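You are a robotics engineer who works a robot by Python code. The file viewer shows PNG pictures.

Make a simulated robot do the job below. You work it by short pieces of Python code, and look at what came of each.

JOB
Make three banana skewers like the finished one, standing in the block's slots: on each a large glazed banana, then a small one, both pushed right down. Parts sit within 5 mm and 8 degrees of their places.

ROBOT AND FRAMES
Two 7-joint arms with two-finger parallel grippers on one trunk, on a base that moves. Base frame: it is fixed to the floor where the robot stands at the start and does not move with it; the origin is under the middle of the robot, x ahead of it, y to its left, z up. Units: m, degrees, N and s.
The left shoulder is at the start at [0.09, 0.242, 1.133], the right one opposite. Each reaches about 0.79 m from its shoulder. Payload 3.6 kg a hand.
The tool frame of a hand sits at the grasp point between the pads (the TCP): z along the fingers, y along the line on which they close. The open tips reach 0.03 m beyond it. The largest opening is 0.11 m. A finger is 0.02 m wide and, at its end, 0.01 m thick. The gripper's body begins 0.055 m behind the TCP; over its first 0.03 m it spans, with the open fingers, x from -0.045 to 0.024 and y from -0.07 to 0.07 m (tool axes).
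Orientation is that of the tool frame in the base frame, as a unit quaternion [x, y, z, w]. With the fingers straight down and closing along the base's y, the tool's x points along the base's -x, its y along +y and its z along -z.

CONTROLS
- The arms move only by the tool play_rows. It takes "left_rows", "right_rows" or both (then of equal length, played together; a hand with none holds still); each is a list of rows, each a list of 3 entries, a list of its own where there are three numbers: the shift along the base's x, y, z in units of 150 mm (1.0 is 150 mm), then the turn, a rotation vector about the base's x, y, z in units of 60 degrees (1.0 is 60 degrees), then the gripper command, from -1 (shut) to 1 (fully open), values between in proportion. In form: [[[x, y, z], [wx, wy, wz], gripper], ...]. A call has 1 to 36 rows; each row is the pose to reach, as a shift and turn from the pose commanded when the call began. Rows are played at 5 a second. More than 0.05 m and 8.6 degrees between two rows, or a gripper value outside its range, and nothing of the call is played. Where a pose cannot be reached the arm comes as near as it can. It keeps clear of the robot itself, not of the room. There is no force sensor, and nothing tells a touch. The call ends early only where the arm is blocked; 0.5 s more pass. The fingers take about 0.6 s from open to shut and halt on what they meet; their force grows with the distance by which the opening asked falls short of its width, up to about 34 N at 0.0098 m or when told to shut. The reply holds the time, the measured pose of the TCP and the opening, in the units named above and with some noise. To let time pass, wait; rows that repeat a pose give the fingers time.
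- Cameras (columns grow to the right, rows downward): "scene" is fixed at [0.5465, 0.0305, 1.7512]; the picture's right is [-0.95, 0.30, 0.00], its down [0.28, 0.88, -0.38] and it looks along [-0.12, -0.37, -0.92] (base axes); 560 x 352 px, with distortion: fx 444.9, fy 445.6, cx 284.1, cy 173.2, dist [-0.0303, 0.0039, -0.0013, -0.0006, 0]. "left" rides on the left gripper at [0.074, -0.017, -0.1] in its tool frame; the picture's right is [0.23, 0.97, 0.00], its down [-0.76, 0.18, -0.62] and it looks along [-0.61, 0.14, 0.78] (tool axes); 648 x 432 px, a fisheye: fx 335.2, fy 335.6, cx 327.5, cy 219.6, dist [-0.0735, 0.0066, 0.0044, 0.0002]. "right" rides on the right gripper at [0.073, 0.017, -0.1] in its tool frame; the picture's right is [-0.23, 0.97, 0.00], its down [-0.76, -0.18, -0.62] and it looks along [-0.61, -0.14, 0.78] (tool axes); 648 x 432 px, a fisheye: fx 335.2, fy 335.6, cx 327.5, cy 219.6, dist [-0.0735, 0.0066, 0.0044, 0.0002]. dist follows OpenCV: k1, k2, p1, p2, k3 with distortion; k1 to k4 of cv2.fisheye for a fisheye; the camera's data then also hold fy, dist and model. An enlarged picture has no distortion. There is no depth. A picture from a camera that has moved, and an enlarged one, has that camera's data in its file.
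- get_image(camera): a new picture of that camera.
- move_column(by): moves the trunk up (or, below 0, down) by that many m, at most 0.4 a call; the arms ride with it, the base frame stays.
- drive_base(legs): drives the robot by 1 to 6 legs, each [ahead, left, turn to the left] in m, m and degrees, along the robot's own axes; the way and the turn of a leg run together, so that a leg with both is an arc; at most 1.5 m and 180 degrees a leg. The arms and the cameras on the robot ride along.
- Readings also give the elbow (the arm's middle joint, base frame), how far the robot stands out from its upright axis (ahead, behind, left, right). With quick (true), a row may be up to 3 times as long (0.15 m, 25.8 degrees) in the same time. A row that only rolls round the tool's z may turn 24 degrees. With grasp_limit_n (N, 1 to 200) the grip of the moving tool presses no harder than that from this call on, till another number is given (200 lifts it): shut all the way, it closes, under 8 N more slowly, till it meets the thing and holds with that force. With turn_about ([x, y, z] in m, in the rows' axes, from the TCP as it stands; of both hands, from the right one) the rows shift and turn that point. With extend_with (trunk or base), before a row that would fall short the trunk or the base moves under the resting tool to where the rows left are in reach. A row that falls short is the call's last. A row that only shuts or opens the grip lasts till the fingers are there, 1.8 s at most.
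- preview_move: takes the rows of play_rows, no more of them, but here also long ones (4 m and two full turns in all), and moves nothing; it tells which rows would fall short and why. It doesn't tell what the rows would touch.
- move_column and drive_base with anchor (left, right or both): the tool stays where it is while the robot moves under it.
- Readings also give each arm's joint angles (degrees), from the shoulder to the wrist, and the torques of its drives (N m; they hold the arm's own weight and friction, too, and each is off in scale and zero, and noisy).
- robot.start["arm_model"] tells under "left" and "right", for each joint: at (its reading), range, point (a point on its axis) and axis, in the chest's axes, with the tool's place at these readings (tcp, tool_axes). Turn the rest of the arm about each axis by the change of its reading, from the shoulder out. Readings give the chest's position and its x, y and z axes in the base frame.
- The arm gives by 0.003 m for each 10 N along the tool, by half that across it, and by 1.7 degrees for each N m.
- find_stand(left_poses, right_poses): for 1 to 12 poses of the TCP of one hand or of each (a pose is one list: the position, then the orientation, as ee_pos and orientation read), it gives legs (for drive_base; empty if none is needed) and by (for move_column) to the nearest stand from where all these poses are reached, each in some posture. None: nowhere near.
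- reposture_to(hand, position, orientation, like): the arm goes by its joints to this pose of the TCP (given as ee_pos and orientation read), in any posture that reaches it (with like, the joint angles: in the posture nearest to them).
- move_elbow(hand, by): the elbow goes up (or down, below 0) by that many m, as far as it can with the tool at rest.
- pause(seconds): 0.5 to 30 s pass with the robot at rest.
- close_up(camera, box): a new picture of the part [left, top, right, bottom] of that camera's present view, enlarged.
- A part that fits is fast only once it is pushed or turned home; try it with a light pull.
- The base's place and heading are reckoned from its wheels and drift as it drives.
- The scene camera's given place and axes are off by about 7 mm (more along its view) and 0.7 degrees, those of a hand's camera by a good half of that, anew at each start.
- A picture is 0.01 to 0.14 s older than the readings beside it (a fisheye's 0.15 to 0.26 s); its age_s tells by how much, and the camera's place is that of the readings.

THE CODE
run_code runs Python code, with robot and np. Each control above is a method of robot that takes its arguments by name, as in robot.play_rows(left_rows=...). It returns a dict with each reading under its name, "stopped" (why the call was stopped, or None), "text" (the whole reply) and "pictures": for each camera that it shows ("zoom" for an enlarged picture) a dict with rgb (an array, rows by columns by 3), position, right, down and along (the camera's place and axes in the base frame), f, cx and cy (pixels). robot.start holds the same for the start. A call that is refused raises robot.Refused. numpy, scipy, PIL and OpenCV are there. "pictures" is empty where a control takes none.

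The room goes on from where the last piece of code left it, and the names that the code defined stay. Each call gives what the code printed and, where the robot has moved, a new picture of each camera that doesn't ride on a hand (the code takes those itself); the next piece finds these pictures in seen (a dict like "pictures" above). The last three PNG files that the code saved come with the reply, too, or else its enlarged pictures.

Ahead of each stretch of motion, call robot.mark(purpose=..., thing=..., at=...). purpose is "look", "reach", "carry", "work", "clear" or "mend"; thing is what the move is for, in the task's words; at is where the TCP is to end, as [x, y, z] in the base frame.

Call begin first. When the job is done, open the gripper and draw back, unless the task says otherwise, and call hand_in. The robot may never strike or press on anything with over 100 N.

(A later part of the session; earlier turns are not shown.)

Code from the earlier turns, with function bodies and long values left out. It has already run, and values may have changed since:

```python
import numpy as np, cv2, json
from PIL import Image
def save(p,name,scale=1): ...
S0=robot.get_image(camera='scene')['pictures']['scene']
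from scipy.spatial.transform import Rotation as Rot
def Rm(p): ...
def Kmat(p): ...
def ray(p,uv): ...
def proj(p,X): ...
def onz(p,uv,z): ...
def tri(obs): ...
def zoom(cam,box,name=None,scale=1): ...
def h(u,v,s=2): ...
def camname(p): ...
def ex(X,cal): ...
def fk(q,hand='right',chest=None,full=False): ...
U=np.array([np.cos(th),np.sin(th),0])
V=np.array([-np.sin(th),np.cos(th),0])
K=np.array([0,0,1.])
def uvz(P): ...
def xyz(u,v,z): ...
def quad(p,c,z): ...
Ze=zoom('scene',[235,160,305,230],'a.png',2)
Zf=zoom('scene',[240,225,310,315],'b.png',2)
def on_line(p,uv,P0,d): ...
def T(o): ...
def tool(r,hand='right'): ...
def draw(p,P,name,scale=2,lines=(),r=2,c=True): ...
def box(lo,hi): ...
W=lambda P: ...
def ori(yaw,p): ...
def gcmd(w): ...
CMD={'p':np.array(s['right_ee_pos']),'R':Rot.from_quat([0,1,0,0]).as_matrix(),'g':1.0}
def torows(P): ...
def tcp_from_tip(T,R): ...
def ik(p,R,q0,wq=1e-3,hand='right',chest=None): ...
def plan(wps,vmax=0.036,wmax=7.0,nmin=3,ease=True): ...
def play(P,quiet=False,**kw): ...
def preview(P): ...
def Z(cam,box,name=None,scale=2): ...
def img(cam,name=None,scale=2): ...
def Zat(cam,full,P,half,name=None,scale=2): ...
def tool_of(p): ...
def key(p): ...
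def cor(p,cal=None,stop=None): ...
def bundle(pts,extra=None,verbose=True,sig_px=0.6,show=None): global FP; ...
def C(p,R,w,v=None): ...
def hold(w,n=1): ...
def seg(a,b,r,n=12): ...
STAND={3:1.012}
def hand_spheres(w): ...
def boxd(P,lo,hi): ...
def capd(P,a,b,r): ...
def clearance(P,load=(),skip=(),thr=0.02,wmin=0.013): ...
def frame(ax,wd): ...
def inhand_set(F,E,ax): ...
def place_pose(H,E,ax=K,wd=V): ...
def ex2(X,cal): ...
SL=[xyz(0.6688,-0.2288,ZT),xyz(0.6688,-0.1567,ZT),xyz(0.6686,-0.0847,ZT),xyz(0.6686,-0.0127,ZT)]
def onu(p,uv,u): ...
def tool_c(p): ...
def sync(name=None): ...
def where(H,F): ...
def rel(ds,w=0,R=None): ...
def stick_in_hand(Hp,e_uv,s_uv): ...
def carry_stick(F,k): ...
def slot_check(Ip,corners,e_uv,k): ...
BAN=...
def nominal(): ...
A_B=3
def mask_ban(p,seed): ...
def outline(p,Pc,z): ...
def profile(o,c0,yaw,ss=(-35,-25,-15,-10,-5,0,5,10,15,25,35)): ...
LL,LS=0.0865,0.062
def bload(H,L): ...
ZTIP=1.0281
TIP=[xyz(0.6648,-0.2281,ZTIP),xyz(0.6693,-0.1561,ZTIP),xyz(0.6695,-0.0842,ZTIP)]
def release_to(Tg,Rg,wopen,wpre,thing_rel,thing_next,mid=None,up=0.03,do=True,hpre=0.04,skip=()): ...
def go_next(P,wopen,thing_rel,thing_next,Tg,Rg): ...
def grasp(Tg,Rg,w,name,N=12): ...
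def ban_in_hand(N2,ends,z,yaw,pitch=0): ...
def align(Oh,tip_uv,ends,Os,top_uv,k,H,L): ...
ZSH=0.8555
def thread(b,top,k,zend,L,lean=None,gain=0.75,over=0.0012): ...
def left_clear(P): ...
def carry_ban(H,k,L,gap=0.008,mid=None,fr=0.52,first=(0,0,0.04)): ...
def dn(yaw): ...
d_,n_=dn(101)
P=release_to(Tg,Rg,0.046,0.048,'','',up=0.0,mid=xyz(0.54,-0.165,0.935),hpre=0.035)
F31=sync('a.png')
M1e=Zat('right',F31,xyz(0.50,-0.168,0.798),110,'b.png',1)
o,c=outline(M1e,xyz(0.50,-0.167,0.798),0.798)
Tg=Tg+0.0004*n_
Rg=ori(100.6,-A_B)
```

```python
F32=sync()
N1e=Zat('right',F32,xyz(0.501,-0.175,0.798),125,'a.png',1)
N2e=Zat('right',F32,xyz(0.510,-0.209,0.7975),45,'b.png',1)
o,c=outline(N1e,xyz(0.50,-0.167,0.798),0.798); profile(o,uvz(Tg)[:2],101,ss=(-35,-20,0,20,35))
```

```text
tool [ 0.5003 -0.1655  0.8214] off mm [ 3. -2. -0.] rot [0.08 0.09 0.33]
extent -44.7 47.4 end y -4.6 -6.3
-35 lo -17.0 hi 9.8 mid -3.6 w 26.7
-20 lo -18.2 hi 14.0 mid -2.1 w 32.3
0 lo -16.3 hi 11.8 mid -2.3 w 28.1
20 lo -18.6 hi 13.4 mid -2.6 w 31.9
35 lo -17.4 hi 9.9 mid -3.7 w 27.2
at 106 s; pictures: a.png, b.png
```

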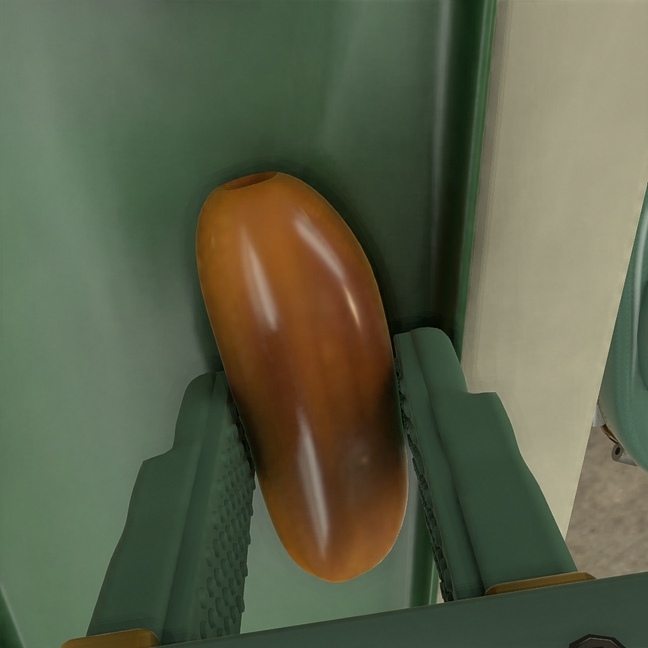

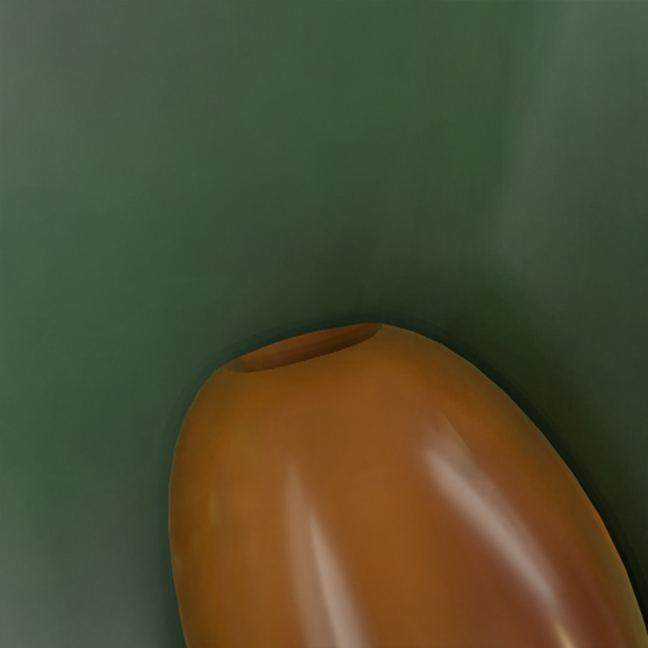

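```python
HB=ban_in_hand(N2e,[(222,368),(384,325)],0.7979,100.2)
BAN.pop('L1')
P,ph=carry_ban(HB,0,LL,mid=xyz(0.56,-0.205,0.985),fr=0.52,first=(0.002,0,0.04)); clearance(P,bload(HB,LL),wmin=0.03,thr=0.03); preview(P); left_clear(P)
Zf2=Z('scene',[240,225,310,315]); Ze2=Z('scene',[235,160,305,230])
Image.fromarray(np.vstack([np.hstack([Ze['rgb'],Ze2['rgb']]),np.hstack([Zf['rgb'],Zf2['rgb']])])).save('a.png')
```

```text
hole [ 0.512  -0.2097  0.7979] 0.010948052477160594
{'E': array([ 0.0443, -0.0034,  0.0259]), 'ax': array([-0.9985, -0.0115, -0.0527])}
clear: 22 {('load', 'table'): (0.0065, 0), ('finger', 'table'): (0.0162, 0), ('load', 'S1'): (0.023, 0), ('load', 'stick1'): (-0.005, 21)}
preview: 22 every row is in reach
left hand clearance 0.133
at 106 s; pictures: scene, a.png
```

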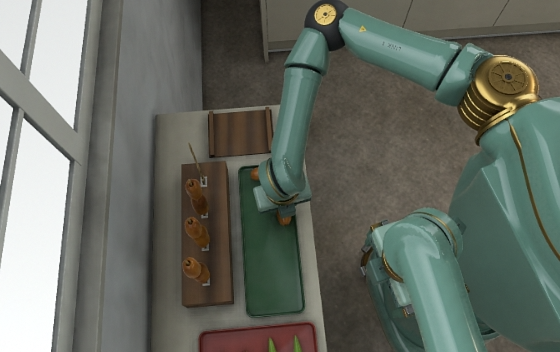

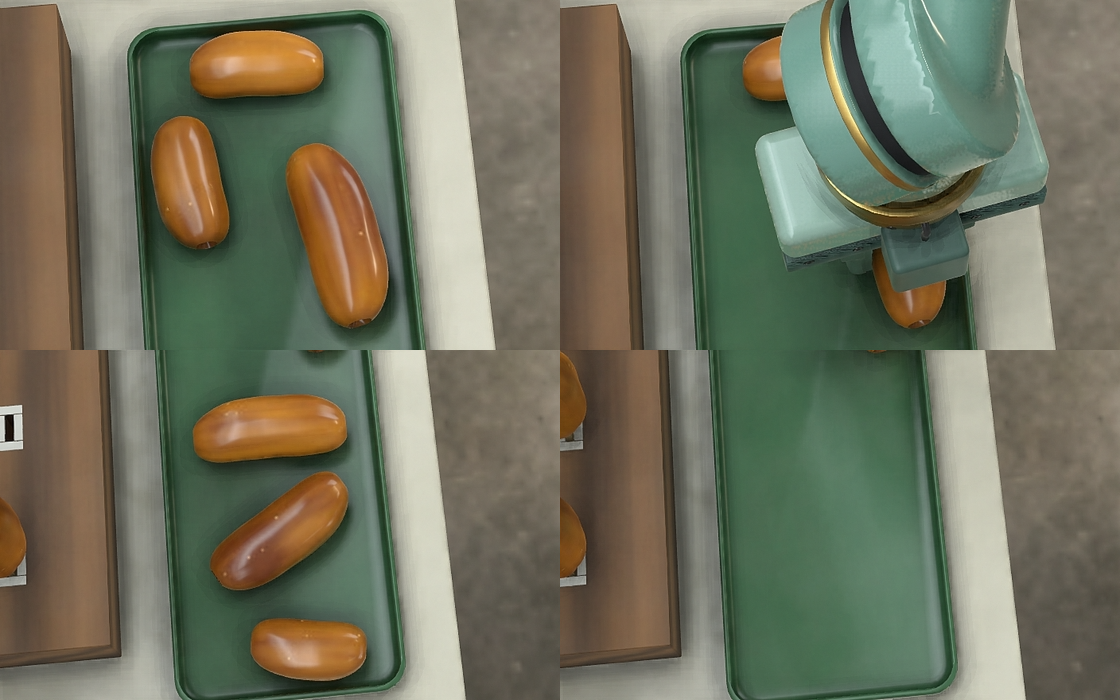

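```python
robot.mark(purpose='carry',thing='large glazed banana',at=(ph-0.182*K).tolist())
r=play(P)
```

```text
rows 22 stopped None t 110.7 uvz [ 0.642  -0.2229  1.0806] err mm [ 1.3 -0.2 -0.4] rot err [-0.4  -0.12 -0.04] w 0.0309
  q [94.2, 74.3, -90.9, 128.8, 17.5, -79.8, 115.7] tau [14.45, 0.15, 6.25, -0.32, -1.19, -0.45, -0.09] elbow [0.2024, -0.5334, 1.118] chest [0.0698, 0.0012, 1.1366]
at 111 s; pictures: scene
```

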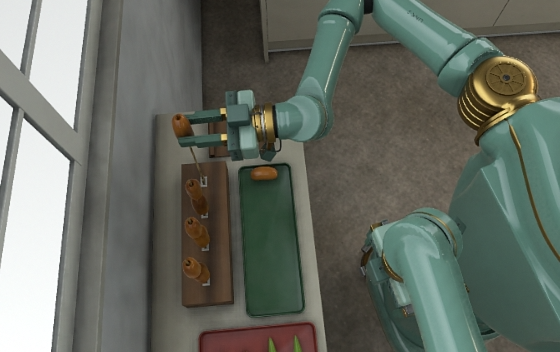

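```python
F33=sync('a.png'); print(where(HB,F33))
O1e=Zat('right',F33,TIP[0]+0.004*K,50,'b.png',1)
O2e=Zat('scene',S0,TIP[0]+0.03*K,34,'c.png')
```

```text
tool [ 0.641  -0.2247  1.0802] off mm [ 0.2 -2.  -0.7] rot [-0.45 -0.05 -0.15]
(array([ 0.6645, -0.2291,  1.0347]), array([-0.0008,  0.0079,  1.    ]))
at 111 s; pictures: a.png, b.png, c.png
```

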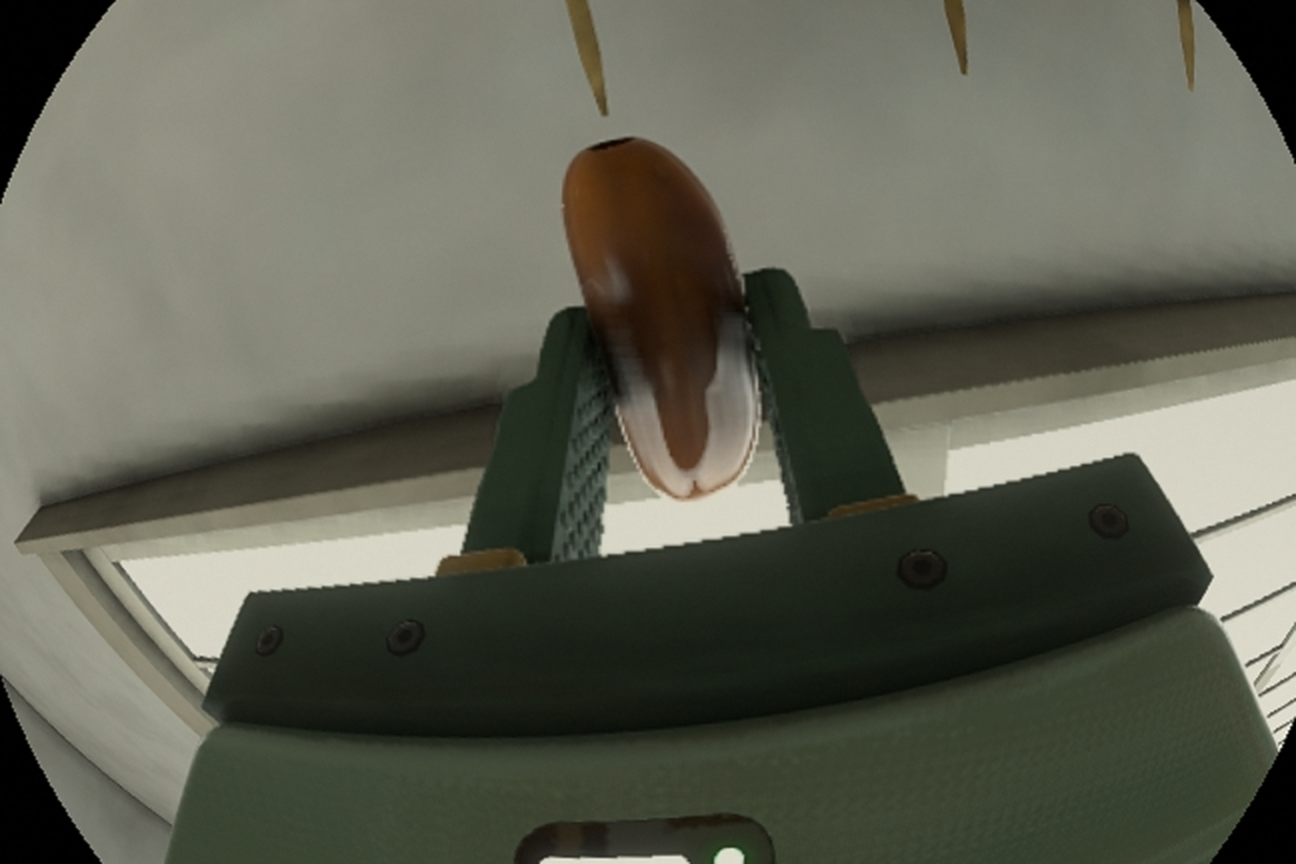

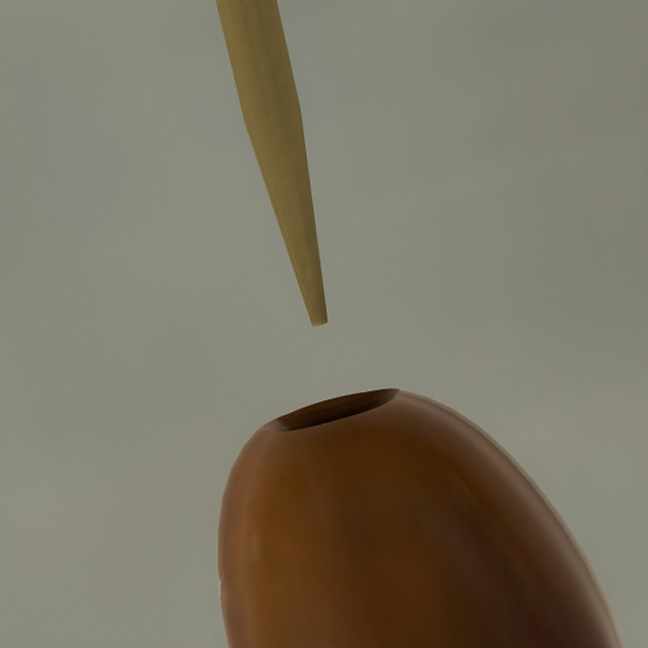

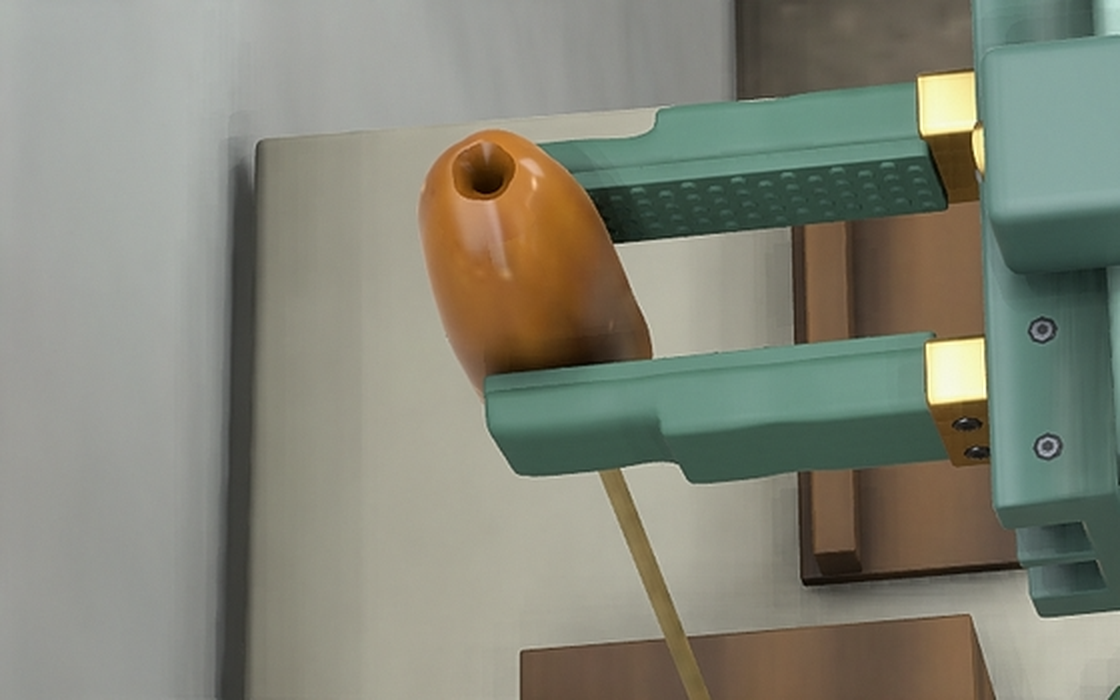

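```python
b,top=align(O1e,(319,324),[(262,427),(401,391)],O2e,h(484,169),0,HB,LL)
Ze3=Z('scene',[235,155,305,205],'a.png')
o,c=outline(Ze3,xyz(0.535,-0.251,0.797),0.797); profile(o,np.array([0.535,-0.2515]),-2,ss=(-25,-15,-10,0,10,15,25))
BAN['S1']=((0.504,-0.250,0.797),(0.566,-0.253,0.797),0.016)
nominal()
P,pe=thread(b,top,0,ZSH,LL,over=0.0008); clearance(P,wmin=0.03,skip=('stick1',)); preview(P); print([np.round(uvz(p[0]-CMD['p'])*1000,1).tolist() for p in P])
```

```text
tip [ 0.665  -0.2279  1.0281] seen [ 0.665  -0.2286  1.0289] bottom [ 0.6647 -0.2285  1.0338] w 0.010951080564450261 top [ 0.6641 -0.227   1.1203]
bottom-tip mm [-0.2196 -0.5322  5.7175] top-bottom mm [-0.677   1.4479 86.5   ] deg [-0.4484  0.959 ]
extent -31.7 30.7 end y 0.7 0.5
-25 lo -13.3 hi 13.2 mid -0.1 w 26.4
-15 lo -17.1 hi 14.5 mid -1.3 w 31.6
-10 lo -18.1 hi 14.9 mid -1.6 w 33.0
0 lo -18.9 hi 14.4 mid -2.3 w 33.3
10 lo -18.4 hi 14.2 mid -2.1 w 32.6
15 lo -17.5 hi 14.7 mid -1.4 w 32.2
25 lo -12.9 hi 13.1 mid 0.1 w 26.0
clear: 15 {('cam', 'S1'): (0.02, 14)}
preview: 15 every row is in reach
[[0.1, 0.0, -2.2], [0.2, 0.0, -7.7], [0.3, -0.0, -15.1], [0.5, -0.1, -25.1], [0.9, -0.2, -39.8], [1.4, -0.3, -58.0], [2.0, -0.4, -78.5], [2.6, -0.6, -99.8], [3.2, -0.7, -120.5], [3.7, -0.8, -139.4], [4.0, -0.9, -154.9], [4.1, -0.9, -165.8], [4.1, -0.9, -172.8], [4.1, -0.9, -177.4], [4.1, -0.9, -178.9]]
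at 111 s; pictures: scene, a.png
```

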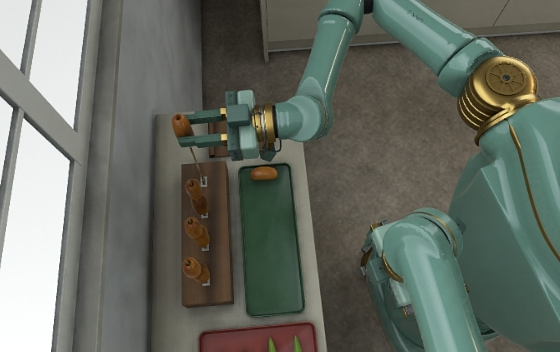

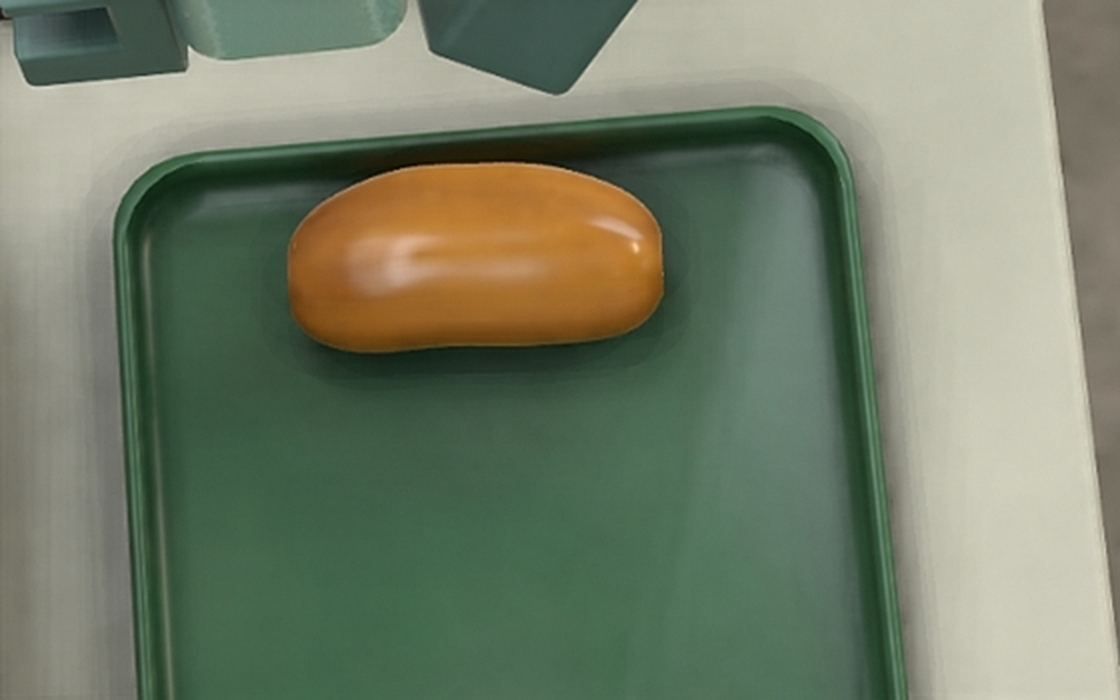

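```python
robot.mark(purpose='work',thing='large glazed banana',at=pe.tolist())
r=play(P)
F34=sync('a.png'); print(where(HB,F34))
O4e=Zat('right',F34,SL[0]+0.02*K,50,'b.png',1)
```

```text
rows 15 stopped None t 114.0 uvz [ 0.6459 -0.2234  0.9035] err mm [1.1 0.3 1.5] rot err [-0.05  0.15 -0.07] w 0.0309
  q [74.2, 64.3, -100.4, 112.4, -9.8, -81.7, 140.6] tau [14.71, 2.29, 5.65, 1.1, -1.05, -0.84, -0.08] elbow [0.2303, -0.5087, 1.0549] chest [0.07, 0.0012, 1.1361]
tool [ 0.646  -0.2257  0.9021] off mm [ 1.1 -2.1  0. ] rot [-0.05  0.03 -0.15]
(array([ 0.6692, -0.2292,  0.8563]), array([ 0.0064, -0.0117,  0.9999]))
at 114 s; pictures: scene, a.png, b.png
```

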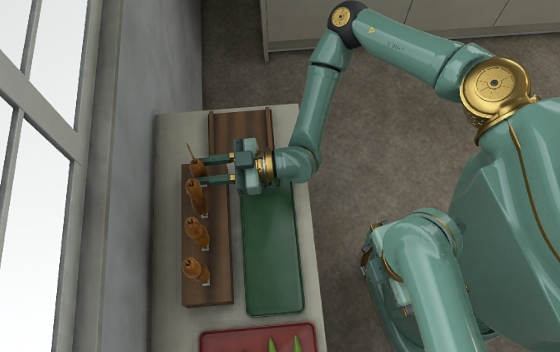

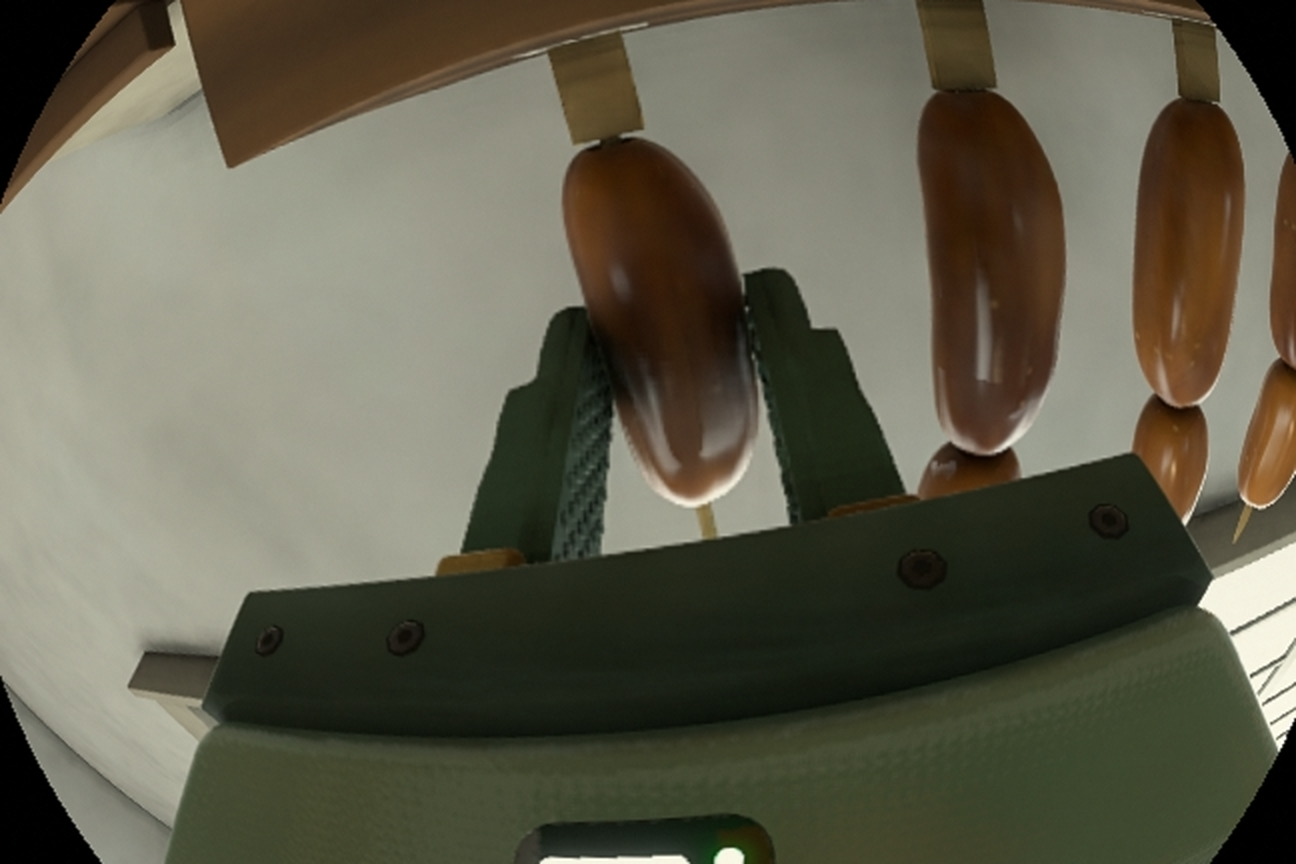

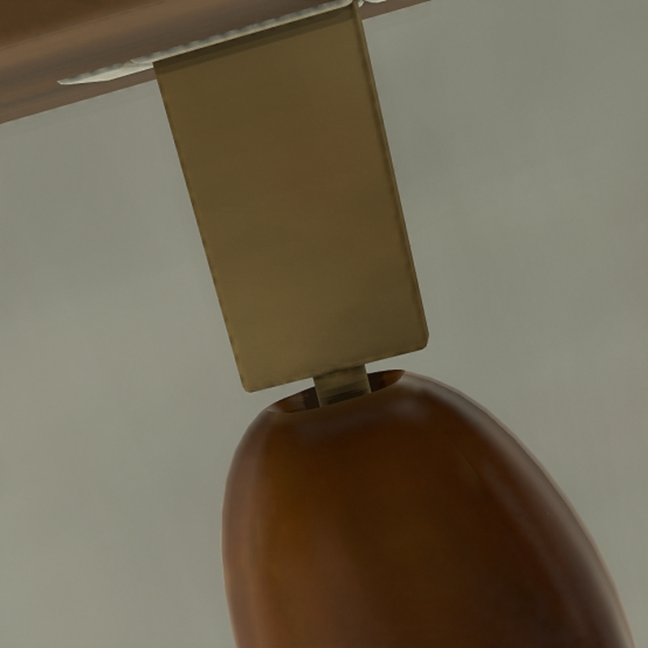

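```python
r=play(rel([(0,0,-1.5),(0,0,-2.8)]))
F34=sync(); O4e=Zat('right',F34,SL[0]+0.02*K,50,'b.png',1)
STAND[0]=0.943
d_,n_=dn(-2); Rg=Rot.from_rotvec(np.radians(-11)*d_).as_matrix()@ori(-2,0)
cS=xyz(0.5345,-0.2535,0.797); Tg=cS+0.0062*Rg[:,2]
Tpre=Tg-0.034*Rg[:,2]
P=release_to(Tpre,Rg,0.050,0.044,'','',up=0.03,mid=xyz(0.565,-0.235,0.915),hpre=0.0)
```

```text
rows 2 stopped None t 114.7 uvz [ 0.6464 -0.2238  0.9009] err mm [ 1.6 -0.1  1.7] rot err [-0.09 -0.18 -0.15] w 0.0309
  q [73.9, 64.2, -100.3, 112.0, -10.2, -81.8, 140.8] tau [11.93, 1.95, 4.1, 1.02, -0.34, -0.33, 0.03] elbow [0.2305, -0.5085, 1.0529] chest [0.0698, 0.0013, 1.1362]
tool [ 0.6467 -0.2239  0.9007] off mm [ 1.8 -0.2  1.5] rot [-0.16 -0.26 -0.11]
clear: 17 {('finger', 'fruit2'): (0.0127, 0), ('finger', 'stick1'): (0.0166, 0), ('finger', 'fruit1'): (0.0006, 0), ('finger', 'S1'): (0.0194, 16)}
preview: 17 every row is in reach
at 115 s; pictures: scene, b.png
```

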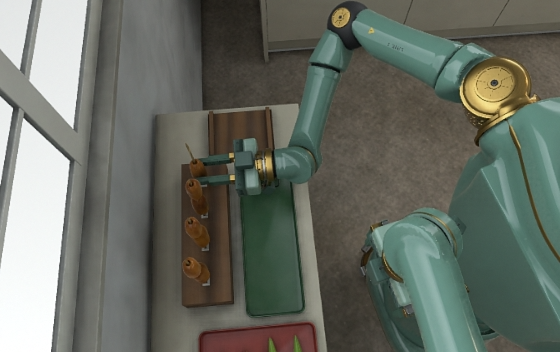

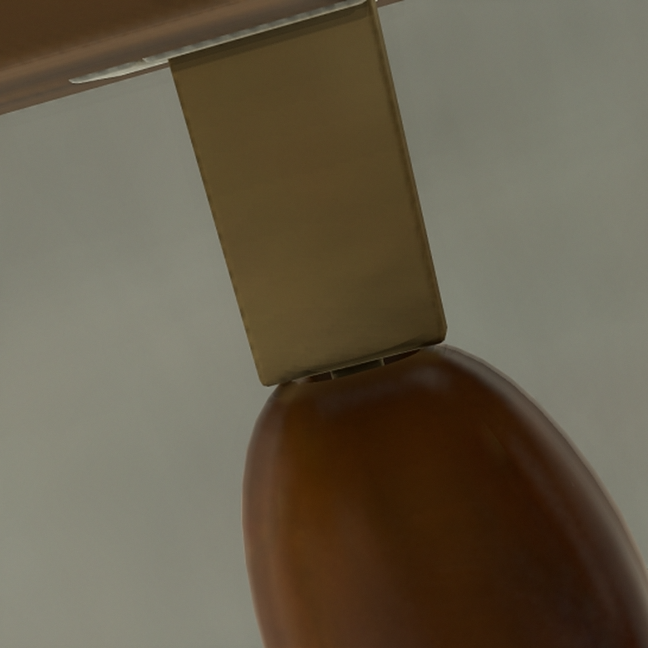

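```python
r=go_next(P,0.050,'large glazed banana','small glazed banana',Tg,Rg)
```

```text
rows 1 stopped None t 115.3 uvz [ 0.6459 -0.2225  0.8998] err mm [1.1 1.2 0.6] rot err [-0.01 -0.17 -0.07] w 0.0504
  q [73.7, 64.1, -100.3, 111.9, -10.5, -81.9, 141.1] tau [15.26, 3.03, 5.03, 1.46, -0.88, -0.64, -0.1] elbow [0.2327, -0.5121, 1.0546] chest [0.0699, 0.0012, 1.1361]
rows 17 stopped None t 119.0 uvz [ 0.5359 -0.2412  0.8536] err mm [1.7 0.1 0.6] rot err [-0.25  0.28 -0.12] w 0.0442
  q [95.3, 61.2, -98.6, 106.9, 111.3, -106.0, 95.8] tau [16.56, 0.04, 5.76, 0.4, -0.14, -0.15, -0.07] elbow [0.2653, -0.5008, 1.1041] chest [0.0723, 0.0002, 1.1353]
at 119 s; pictures: scene
```

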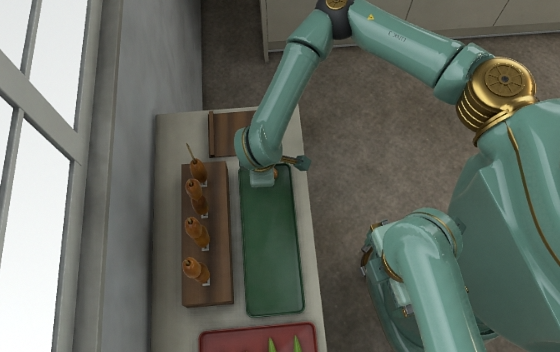

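```python
F35=sync('a.png')
M1f=Zat('right',F35,cS,100,'b.png',1)
M2f=Zat('scene',S0,SL[0]+0.15*K,40,'c.png')
o,c=outline(M1f,cS,0.797); profile(o,uvz(cS)[:2],-2,ss=(-25,-15,-10,-5,0,5,10,15,25))
```

```text
tool [ 0.5356 -0.2435  0.8528] off mm [ 1.4 -2.2 -0.2] rot [-0.44  0.12 -0.14]
extent -31.6 34.1 end y 3.7 0.6
-25 lo -9.7 hi 14.5 mid 2.4 w 24.2
-15 lo -14.2 hi 16.0 mid 0.9 w 30.2
-10 lo -15.3 hi 16.0 mid 0.4 w 31.3
-5 lo -15.9 hi 15.8 mid -0.1 w 31.8
0 lo -16.2 hi 15.5 mid -0.3 w 31.8
5 lo -16.3 hi 15.3 mid -0.5 w 31.6
10 lo -16.3 hi 15.7 mid -0.3 w 32.0
15 lo -16.0 hi 15.9 mid -0.1 w 31.9
25 lo -12.5 hi 13.9 mid 0.7 w 26.4
at 119 s; pictures: a.png, b.png, c.png
```

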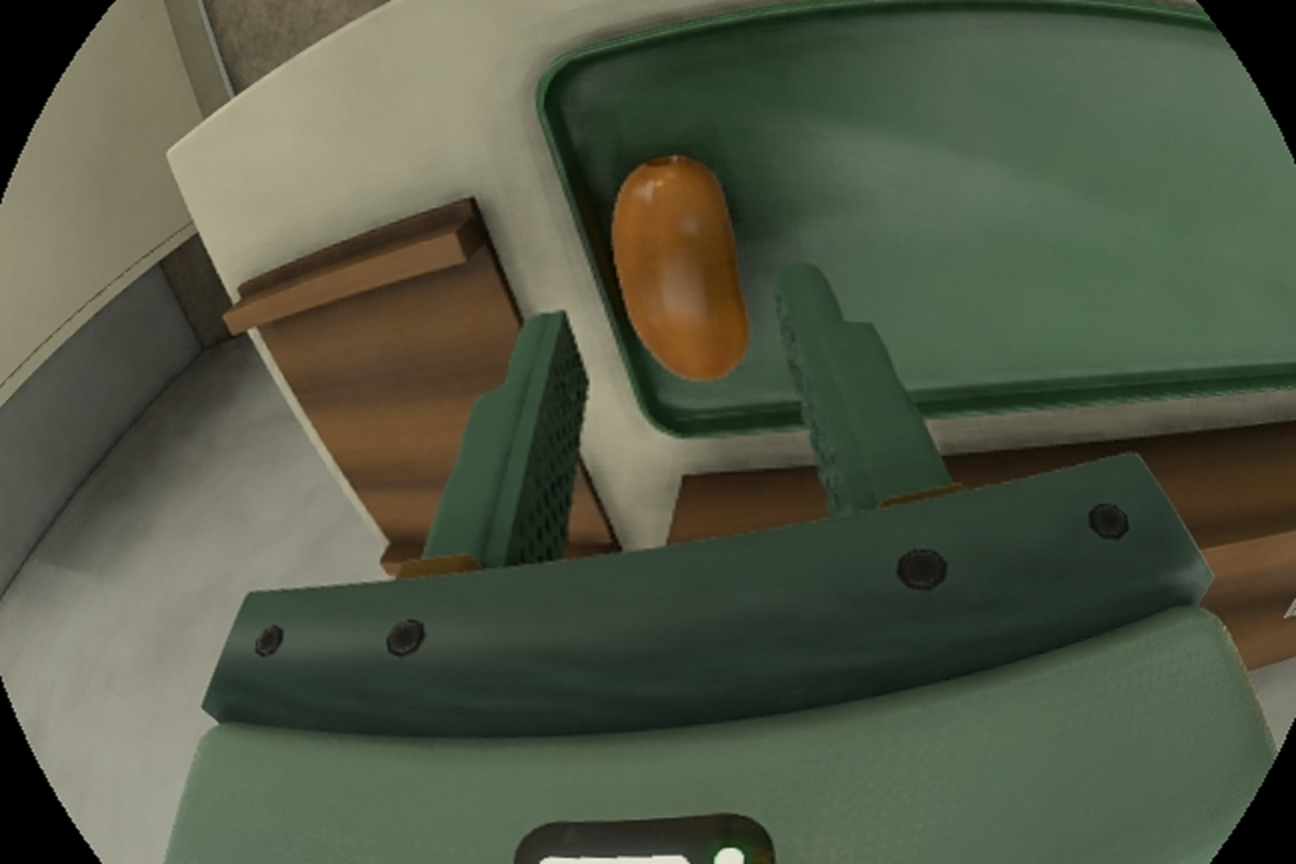

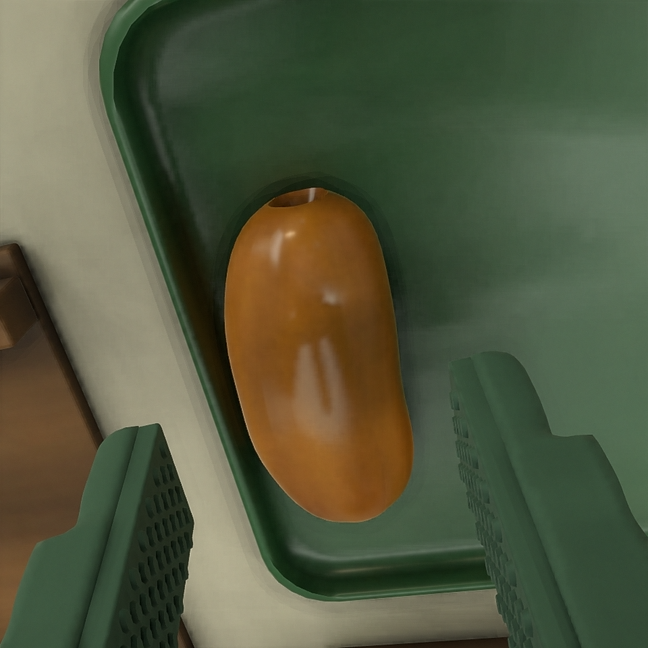

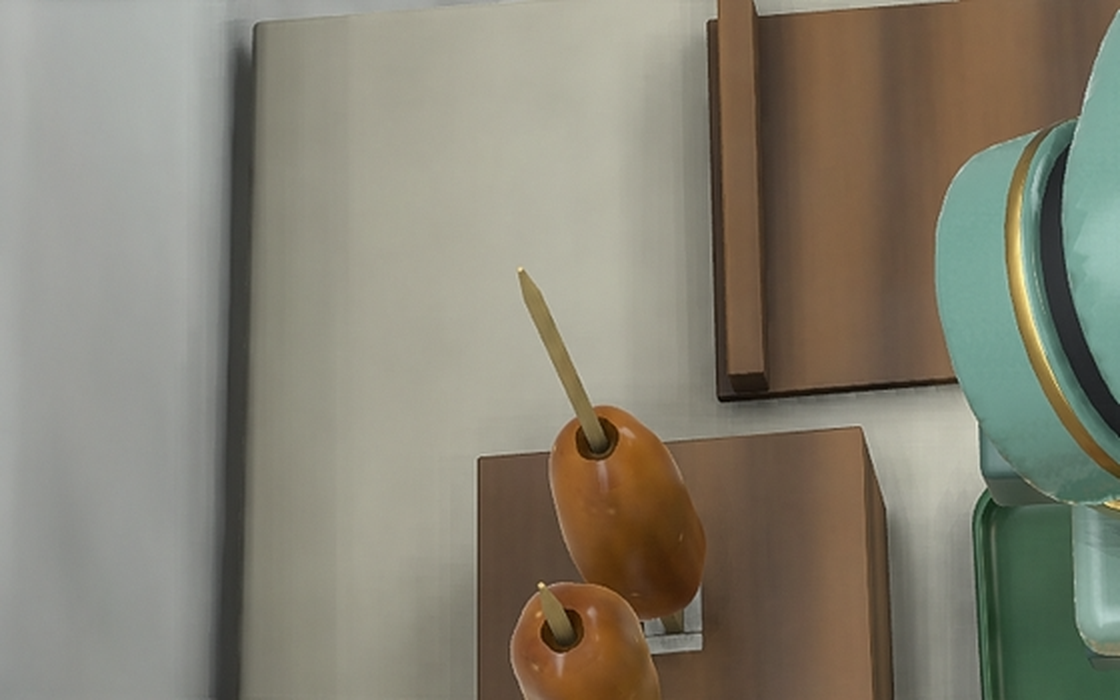

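```python
TIP[0]=onz(cor(M2f),h(520,270),ZTIP); print(uvz(TIP[0]))
d_,n_=dn(-3.5); Rg=Rot.from_rotvec(np.radians(-11)*d_).as_matrix()@ori(-3.5,0)
Tg=cS-0.0002*n_+0.0062*Rg[:,2]
r=grasp(Tg,Rg,0.041,'S1',10)
```

```text
[ 0.669  -0.2274  1.0281]
tool [ 0.5356 -0.2435  0.8528] off mm [ 1.4 -2.2 -0.2] rot [-0.44  0.12 -0.14]
clear: 4 {('finger', 'table'): (0.0051, 3)}
rows 5 stopped None t 121.3 uvz [ 0.5337 -0.2471  0.8207] err mm [ 0.4 -0.2  1. ] rot err [-0.33  0.1   0.11] w 0.0294
  q [90.6, 61.2, -98.7, 105.1, 105.6, -100.4, 93.7] tau [16.89, 0.2, 5.79, -0.03, 0.08, -0.26, -0.1] elbow [0.2608, -0.5021, 1.0932] chest [0.0723, 0.0001, 1.1353]
at 121 s; pictures: scene
```

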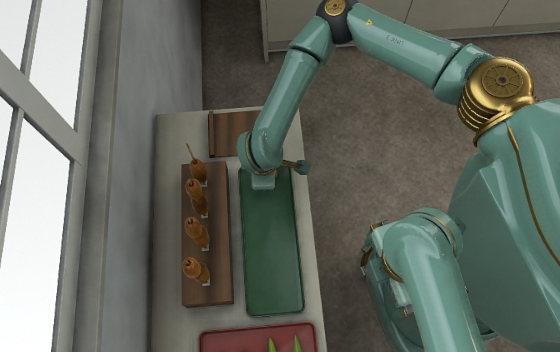

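```python
F36=sync()
N1f=Zat('right',F36,cS-0.003*U,100,'a.png',1)
N2f=Zat('right',F36,xyz(0.5035,-0.249,0.797),45,'b.png',1)
o,c=outline(N1f,cS,0.797); profile(o,uvz(cS)[:2],-3.5,ss=(-25,-15,0,15,25))
```

```text
tool [ 0.5336 -0.2489  0.8206] off mm [ 0.3 -2.   0.9] rot [-0.34  0.07  0.24]
extent -31.4 37.8 end y 2.9 0.6
-25 lo -9.4 hi 13.1 mid 1.8 w 22.5
-15 lo -14.0 hi 14.8 mid 0.4 w 28.7
0 lo -18.8 hi 13.2 mid -2.8 w 32.0
15 lo -15.7 hi 15.5 mid -0.1 w 31.2
25 lo -13.6 hi 14.4 mid 0.4 w 28.1
at 121 s; pictures: a.png, b.png
```

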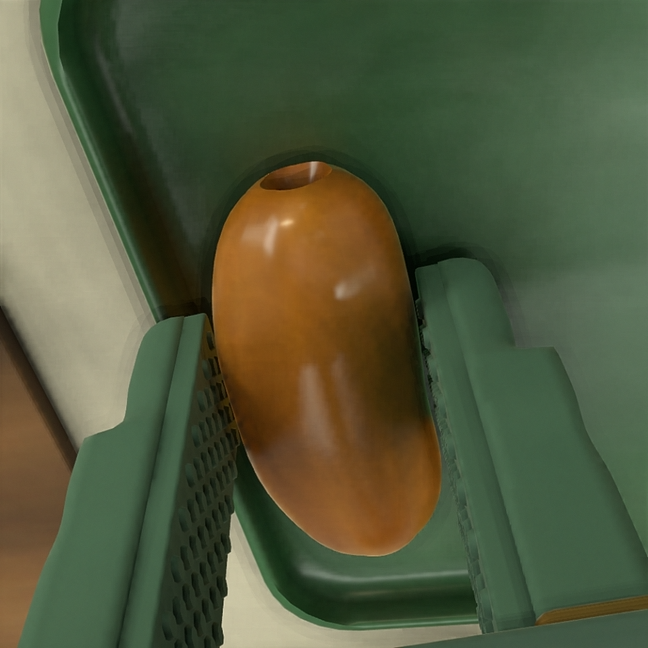

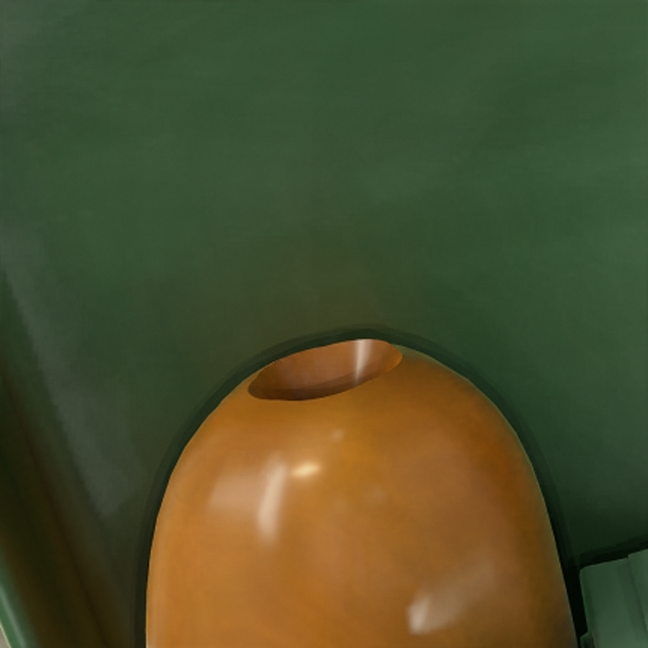

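```python
HB=ban_in_hand(N2f,[(247,388),(403,352)],0.7974,-4.2)
BAN.pop('S1')
P,ph=carry_ban(HB,0,LS,mid=xyz(0.575,-0.238,0.98),fr=0.52,first=(0.0,0.003,0.04)); clearance(P,bload(HB,LS),wmin=0.029,thr=0.03); preview(P)
robot.mark(purpose='carry',thing='small glazed banana',at=(ph-0.096*K).tolist())
r=play(P)
```

```text
hole [ 0.5049 -0.2492  0.7974] 0.010146927135607125
{'E': array([0.0287, 0.0026, 0.0231]), 'ax': array([-0.9998, -0.0184,  0.0043])}
clear: 18 {('load', 'table'): (0.0046, 0), ('finger', 'table'): (0.0112, 0), ('load', 'stick1'): (-0.0054, 17), ('finger', 'stick1'): (0.0217, 17)}
preview: 18 every row is in reach
rows 18 stopped None t 125.3 uvz [ 0.6458 -0.2279  1.0641] err mm [0.7 0.3 0.1] rot err [ 0.1   0.06 -0.15] w 0.0291
  q [92.3, 74.1, -93.8, 126.8, 8.8, -78.6, 120.6] tau [13.3, 0.31, 6.12, 0.52, -1.12, -0.63, -0.08] elbow [0.2025, -0.5329, 1.1105] chest [0.0715, 0.0006, 1.136]
at 125 s; pictures: scene
```

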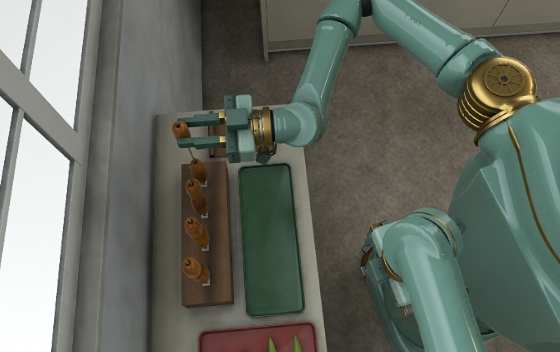

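```python
F37=sync('a.png'); print(where(HB,F37))
O1f=Zat('right',F37,TIP[0]+0.004*K,50,'b.png',1)
O2f=Zat('scene',S0,TIP[0]+0.03*K,34,'c.png')
```

```text
tool [ 0.6466 -0.2292  1.0647] off mm [ 1.5 -1.   0.7] rot [ 0.04 -0.04 -0.01]
(array([ 0.6698, -0.2271,  1.0361]), array([-0.0008, -0.0008,  1.    ]))
at 125 s; pictures: a.png, b.png, c.png
```

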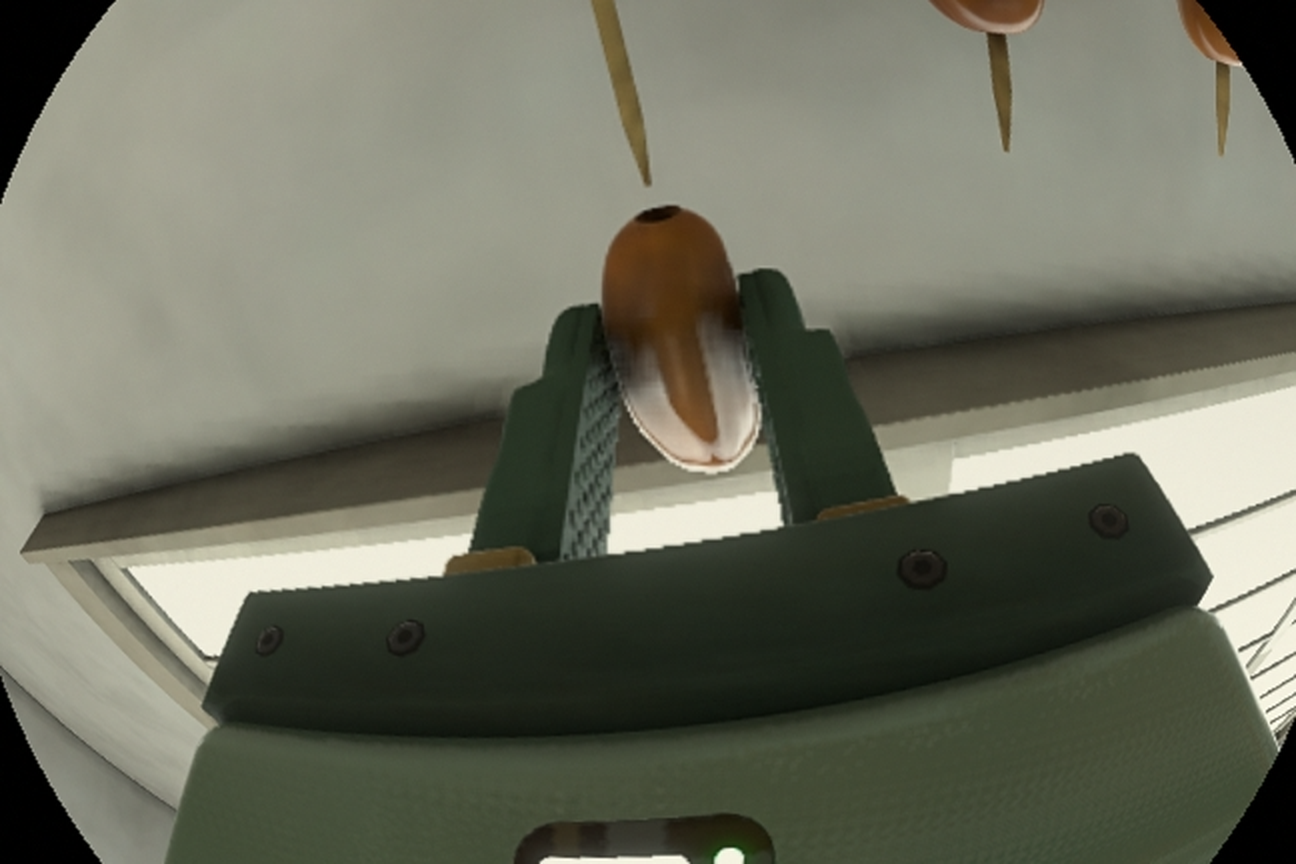

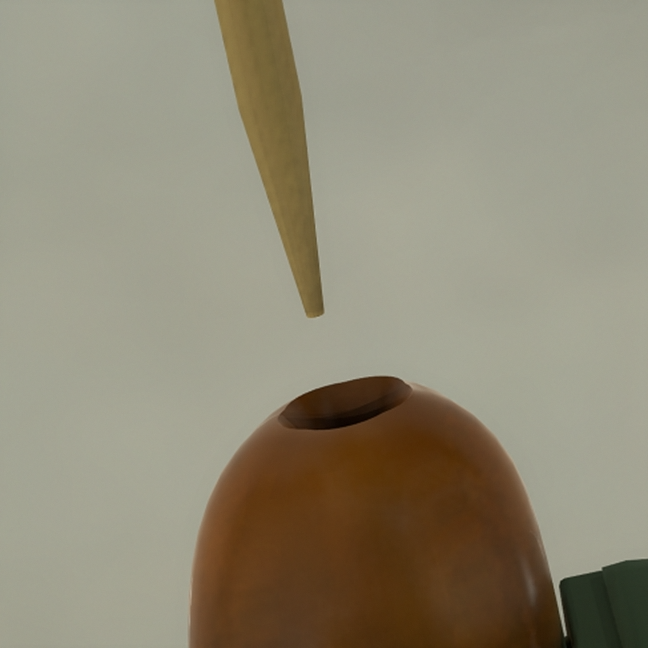

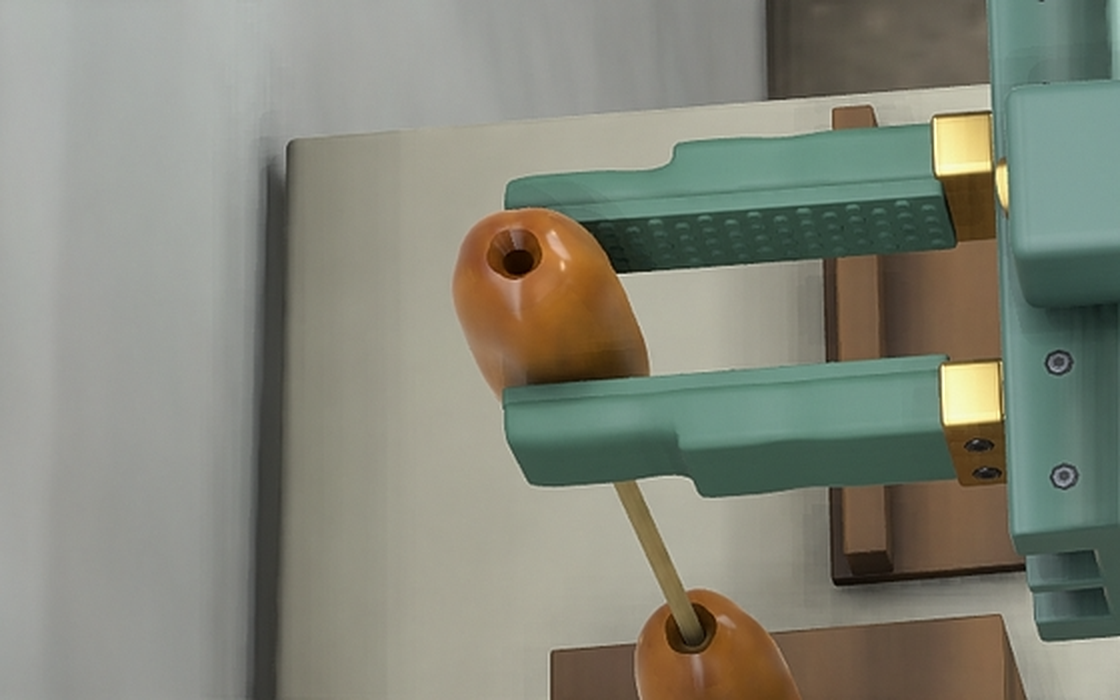

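```python
b,top=align(O1f,(315,315),[(278,419),(412,386)],O2f,h(514,253),0,HB,LS)
assert np.abs((b-uvz(TIP[0]))[:2]).max()<0.003 and np.abs((top-b)[:2]).max()<0.003
b[0]=0.5*(b[0]+top[0]); nominal()
P,pe=thread(b,top,0,0.9400,LS); clearance(P,wmin=0.029,skip=('stick1',)); preview(P); print([np.round(uvz(p[0]-CMD['p'])*1000,1).tolist() for p in P])
robot.mark(purpose='work',thing='small glazed banana',at=pe.tolist())
r=play(P)
F38=sync('a.png'); print(where(HB,F38))
O4f=Zat('right',F38,SL[0]+0.107*K,50,'b.png',1)
```

```text
tip [ 0.669  -0.2274  1.0281] seen [ 0.669  -0.2277  1.0297] bottom [ 0.6694 -0.2267  1.0344] w 0.00952767176029822 top [ 0.6694 -0.2255  1.0964]
bottom-tip mm [0.3987 0.7093 6.2643] top-bottom mm [ 0.0434  1.1567 62.    ] deg [0.0401 1.069 ]
clear: 10 {('finger', 'fruit1'): (0.0116, 9)}
preview: 10 every row is in reach
[[-0.2, -0.6, -2.1], [-0.4, -1.1, -7.7], [-0.4, -1.1, -15.1], [-0.4, -1.2, -26.4], [-0.5, -1.5, -45.8], [-0.5, -1.9, -67.0], [-0.6, -2.1, -82.0], [-0.6, -2.1, -89.9], [-0.6, -2.1, -94.6], [-0.6, -2.1, -95.6]]
rows 10 stopped None t 127.7 uvz [ 0.6456 -0.23    0.9709] err mm [1.1 0.3 2.5] rot err [-0.13 -0.07 -0.06] w 0.0291
  q [78.8, 70.0, -96.4, 119.6, -7.0, -80.5, 133.8] tau [12.39, 1.99, 4.83, 0.68, -0.47, -0.55, -0.12] elbow [0.2141, -0.5262, 1.0771] chest [0.0712, 0.0009, 1.136]
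tool [ 0.6437 -0.2324  0.9697] off mm [-0.8 -2.1  1.2] rot [-0.11 -0.12 -0.06]
(array([ 0.667 , -0.2301,  0.9411]), array([-0.002 , -0.0094,  1.    ]))
at 128 s; pictures: scene, a.png, b.png
```

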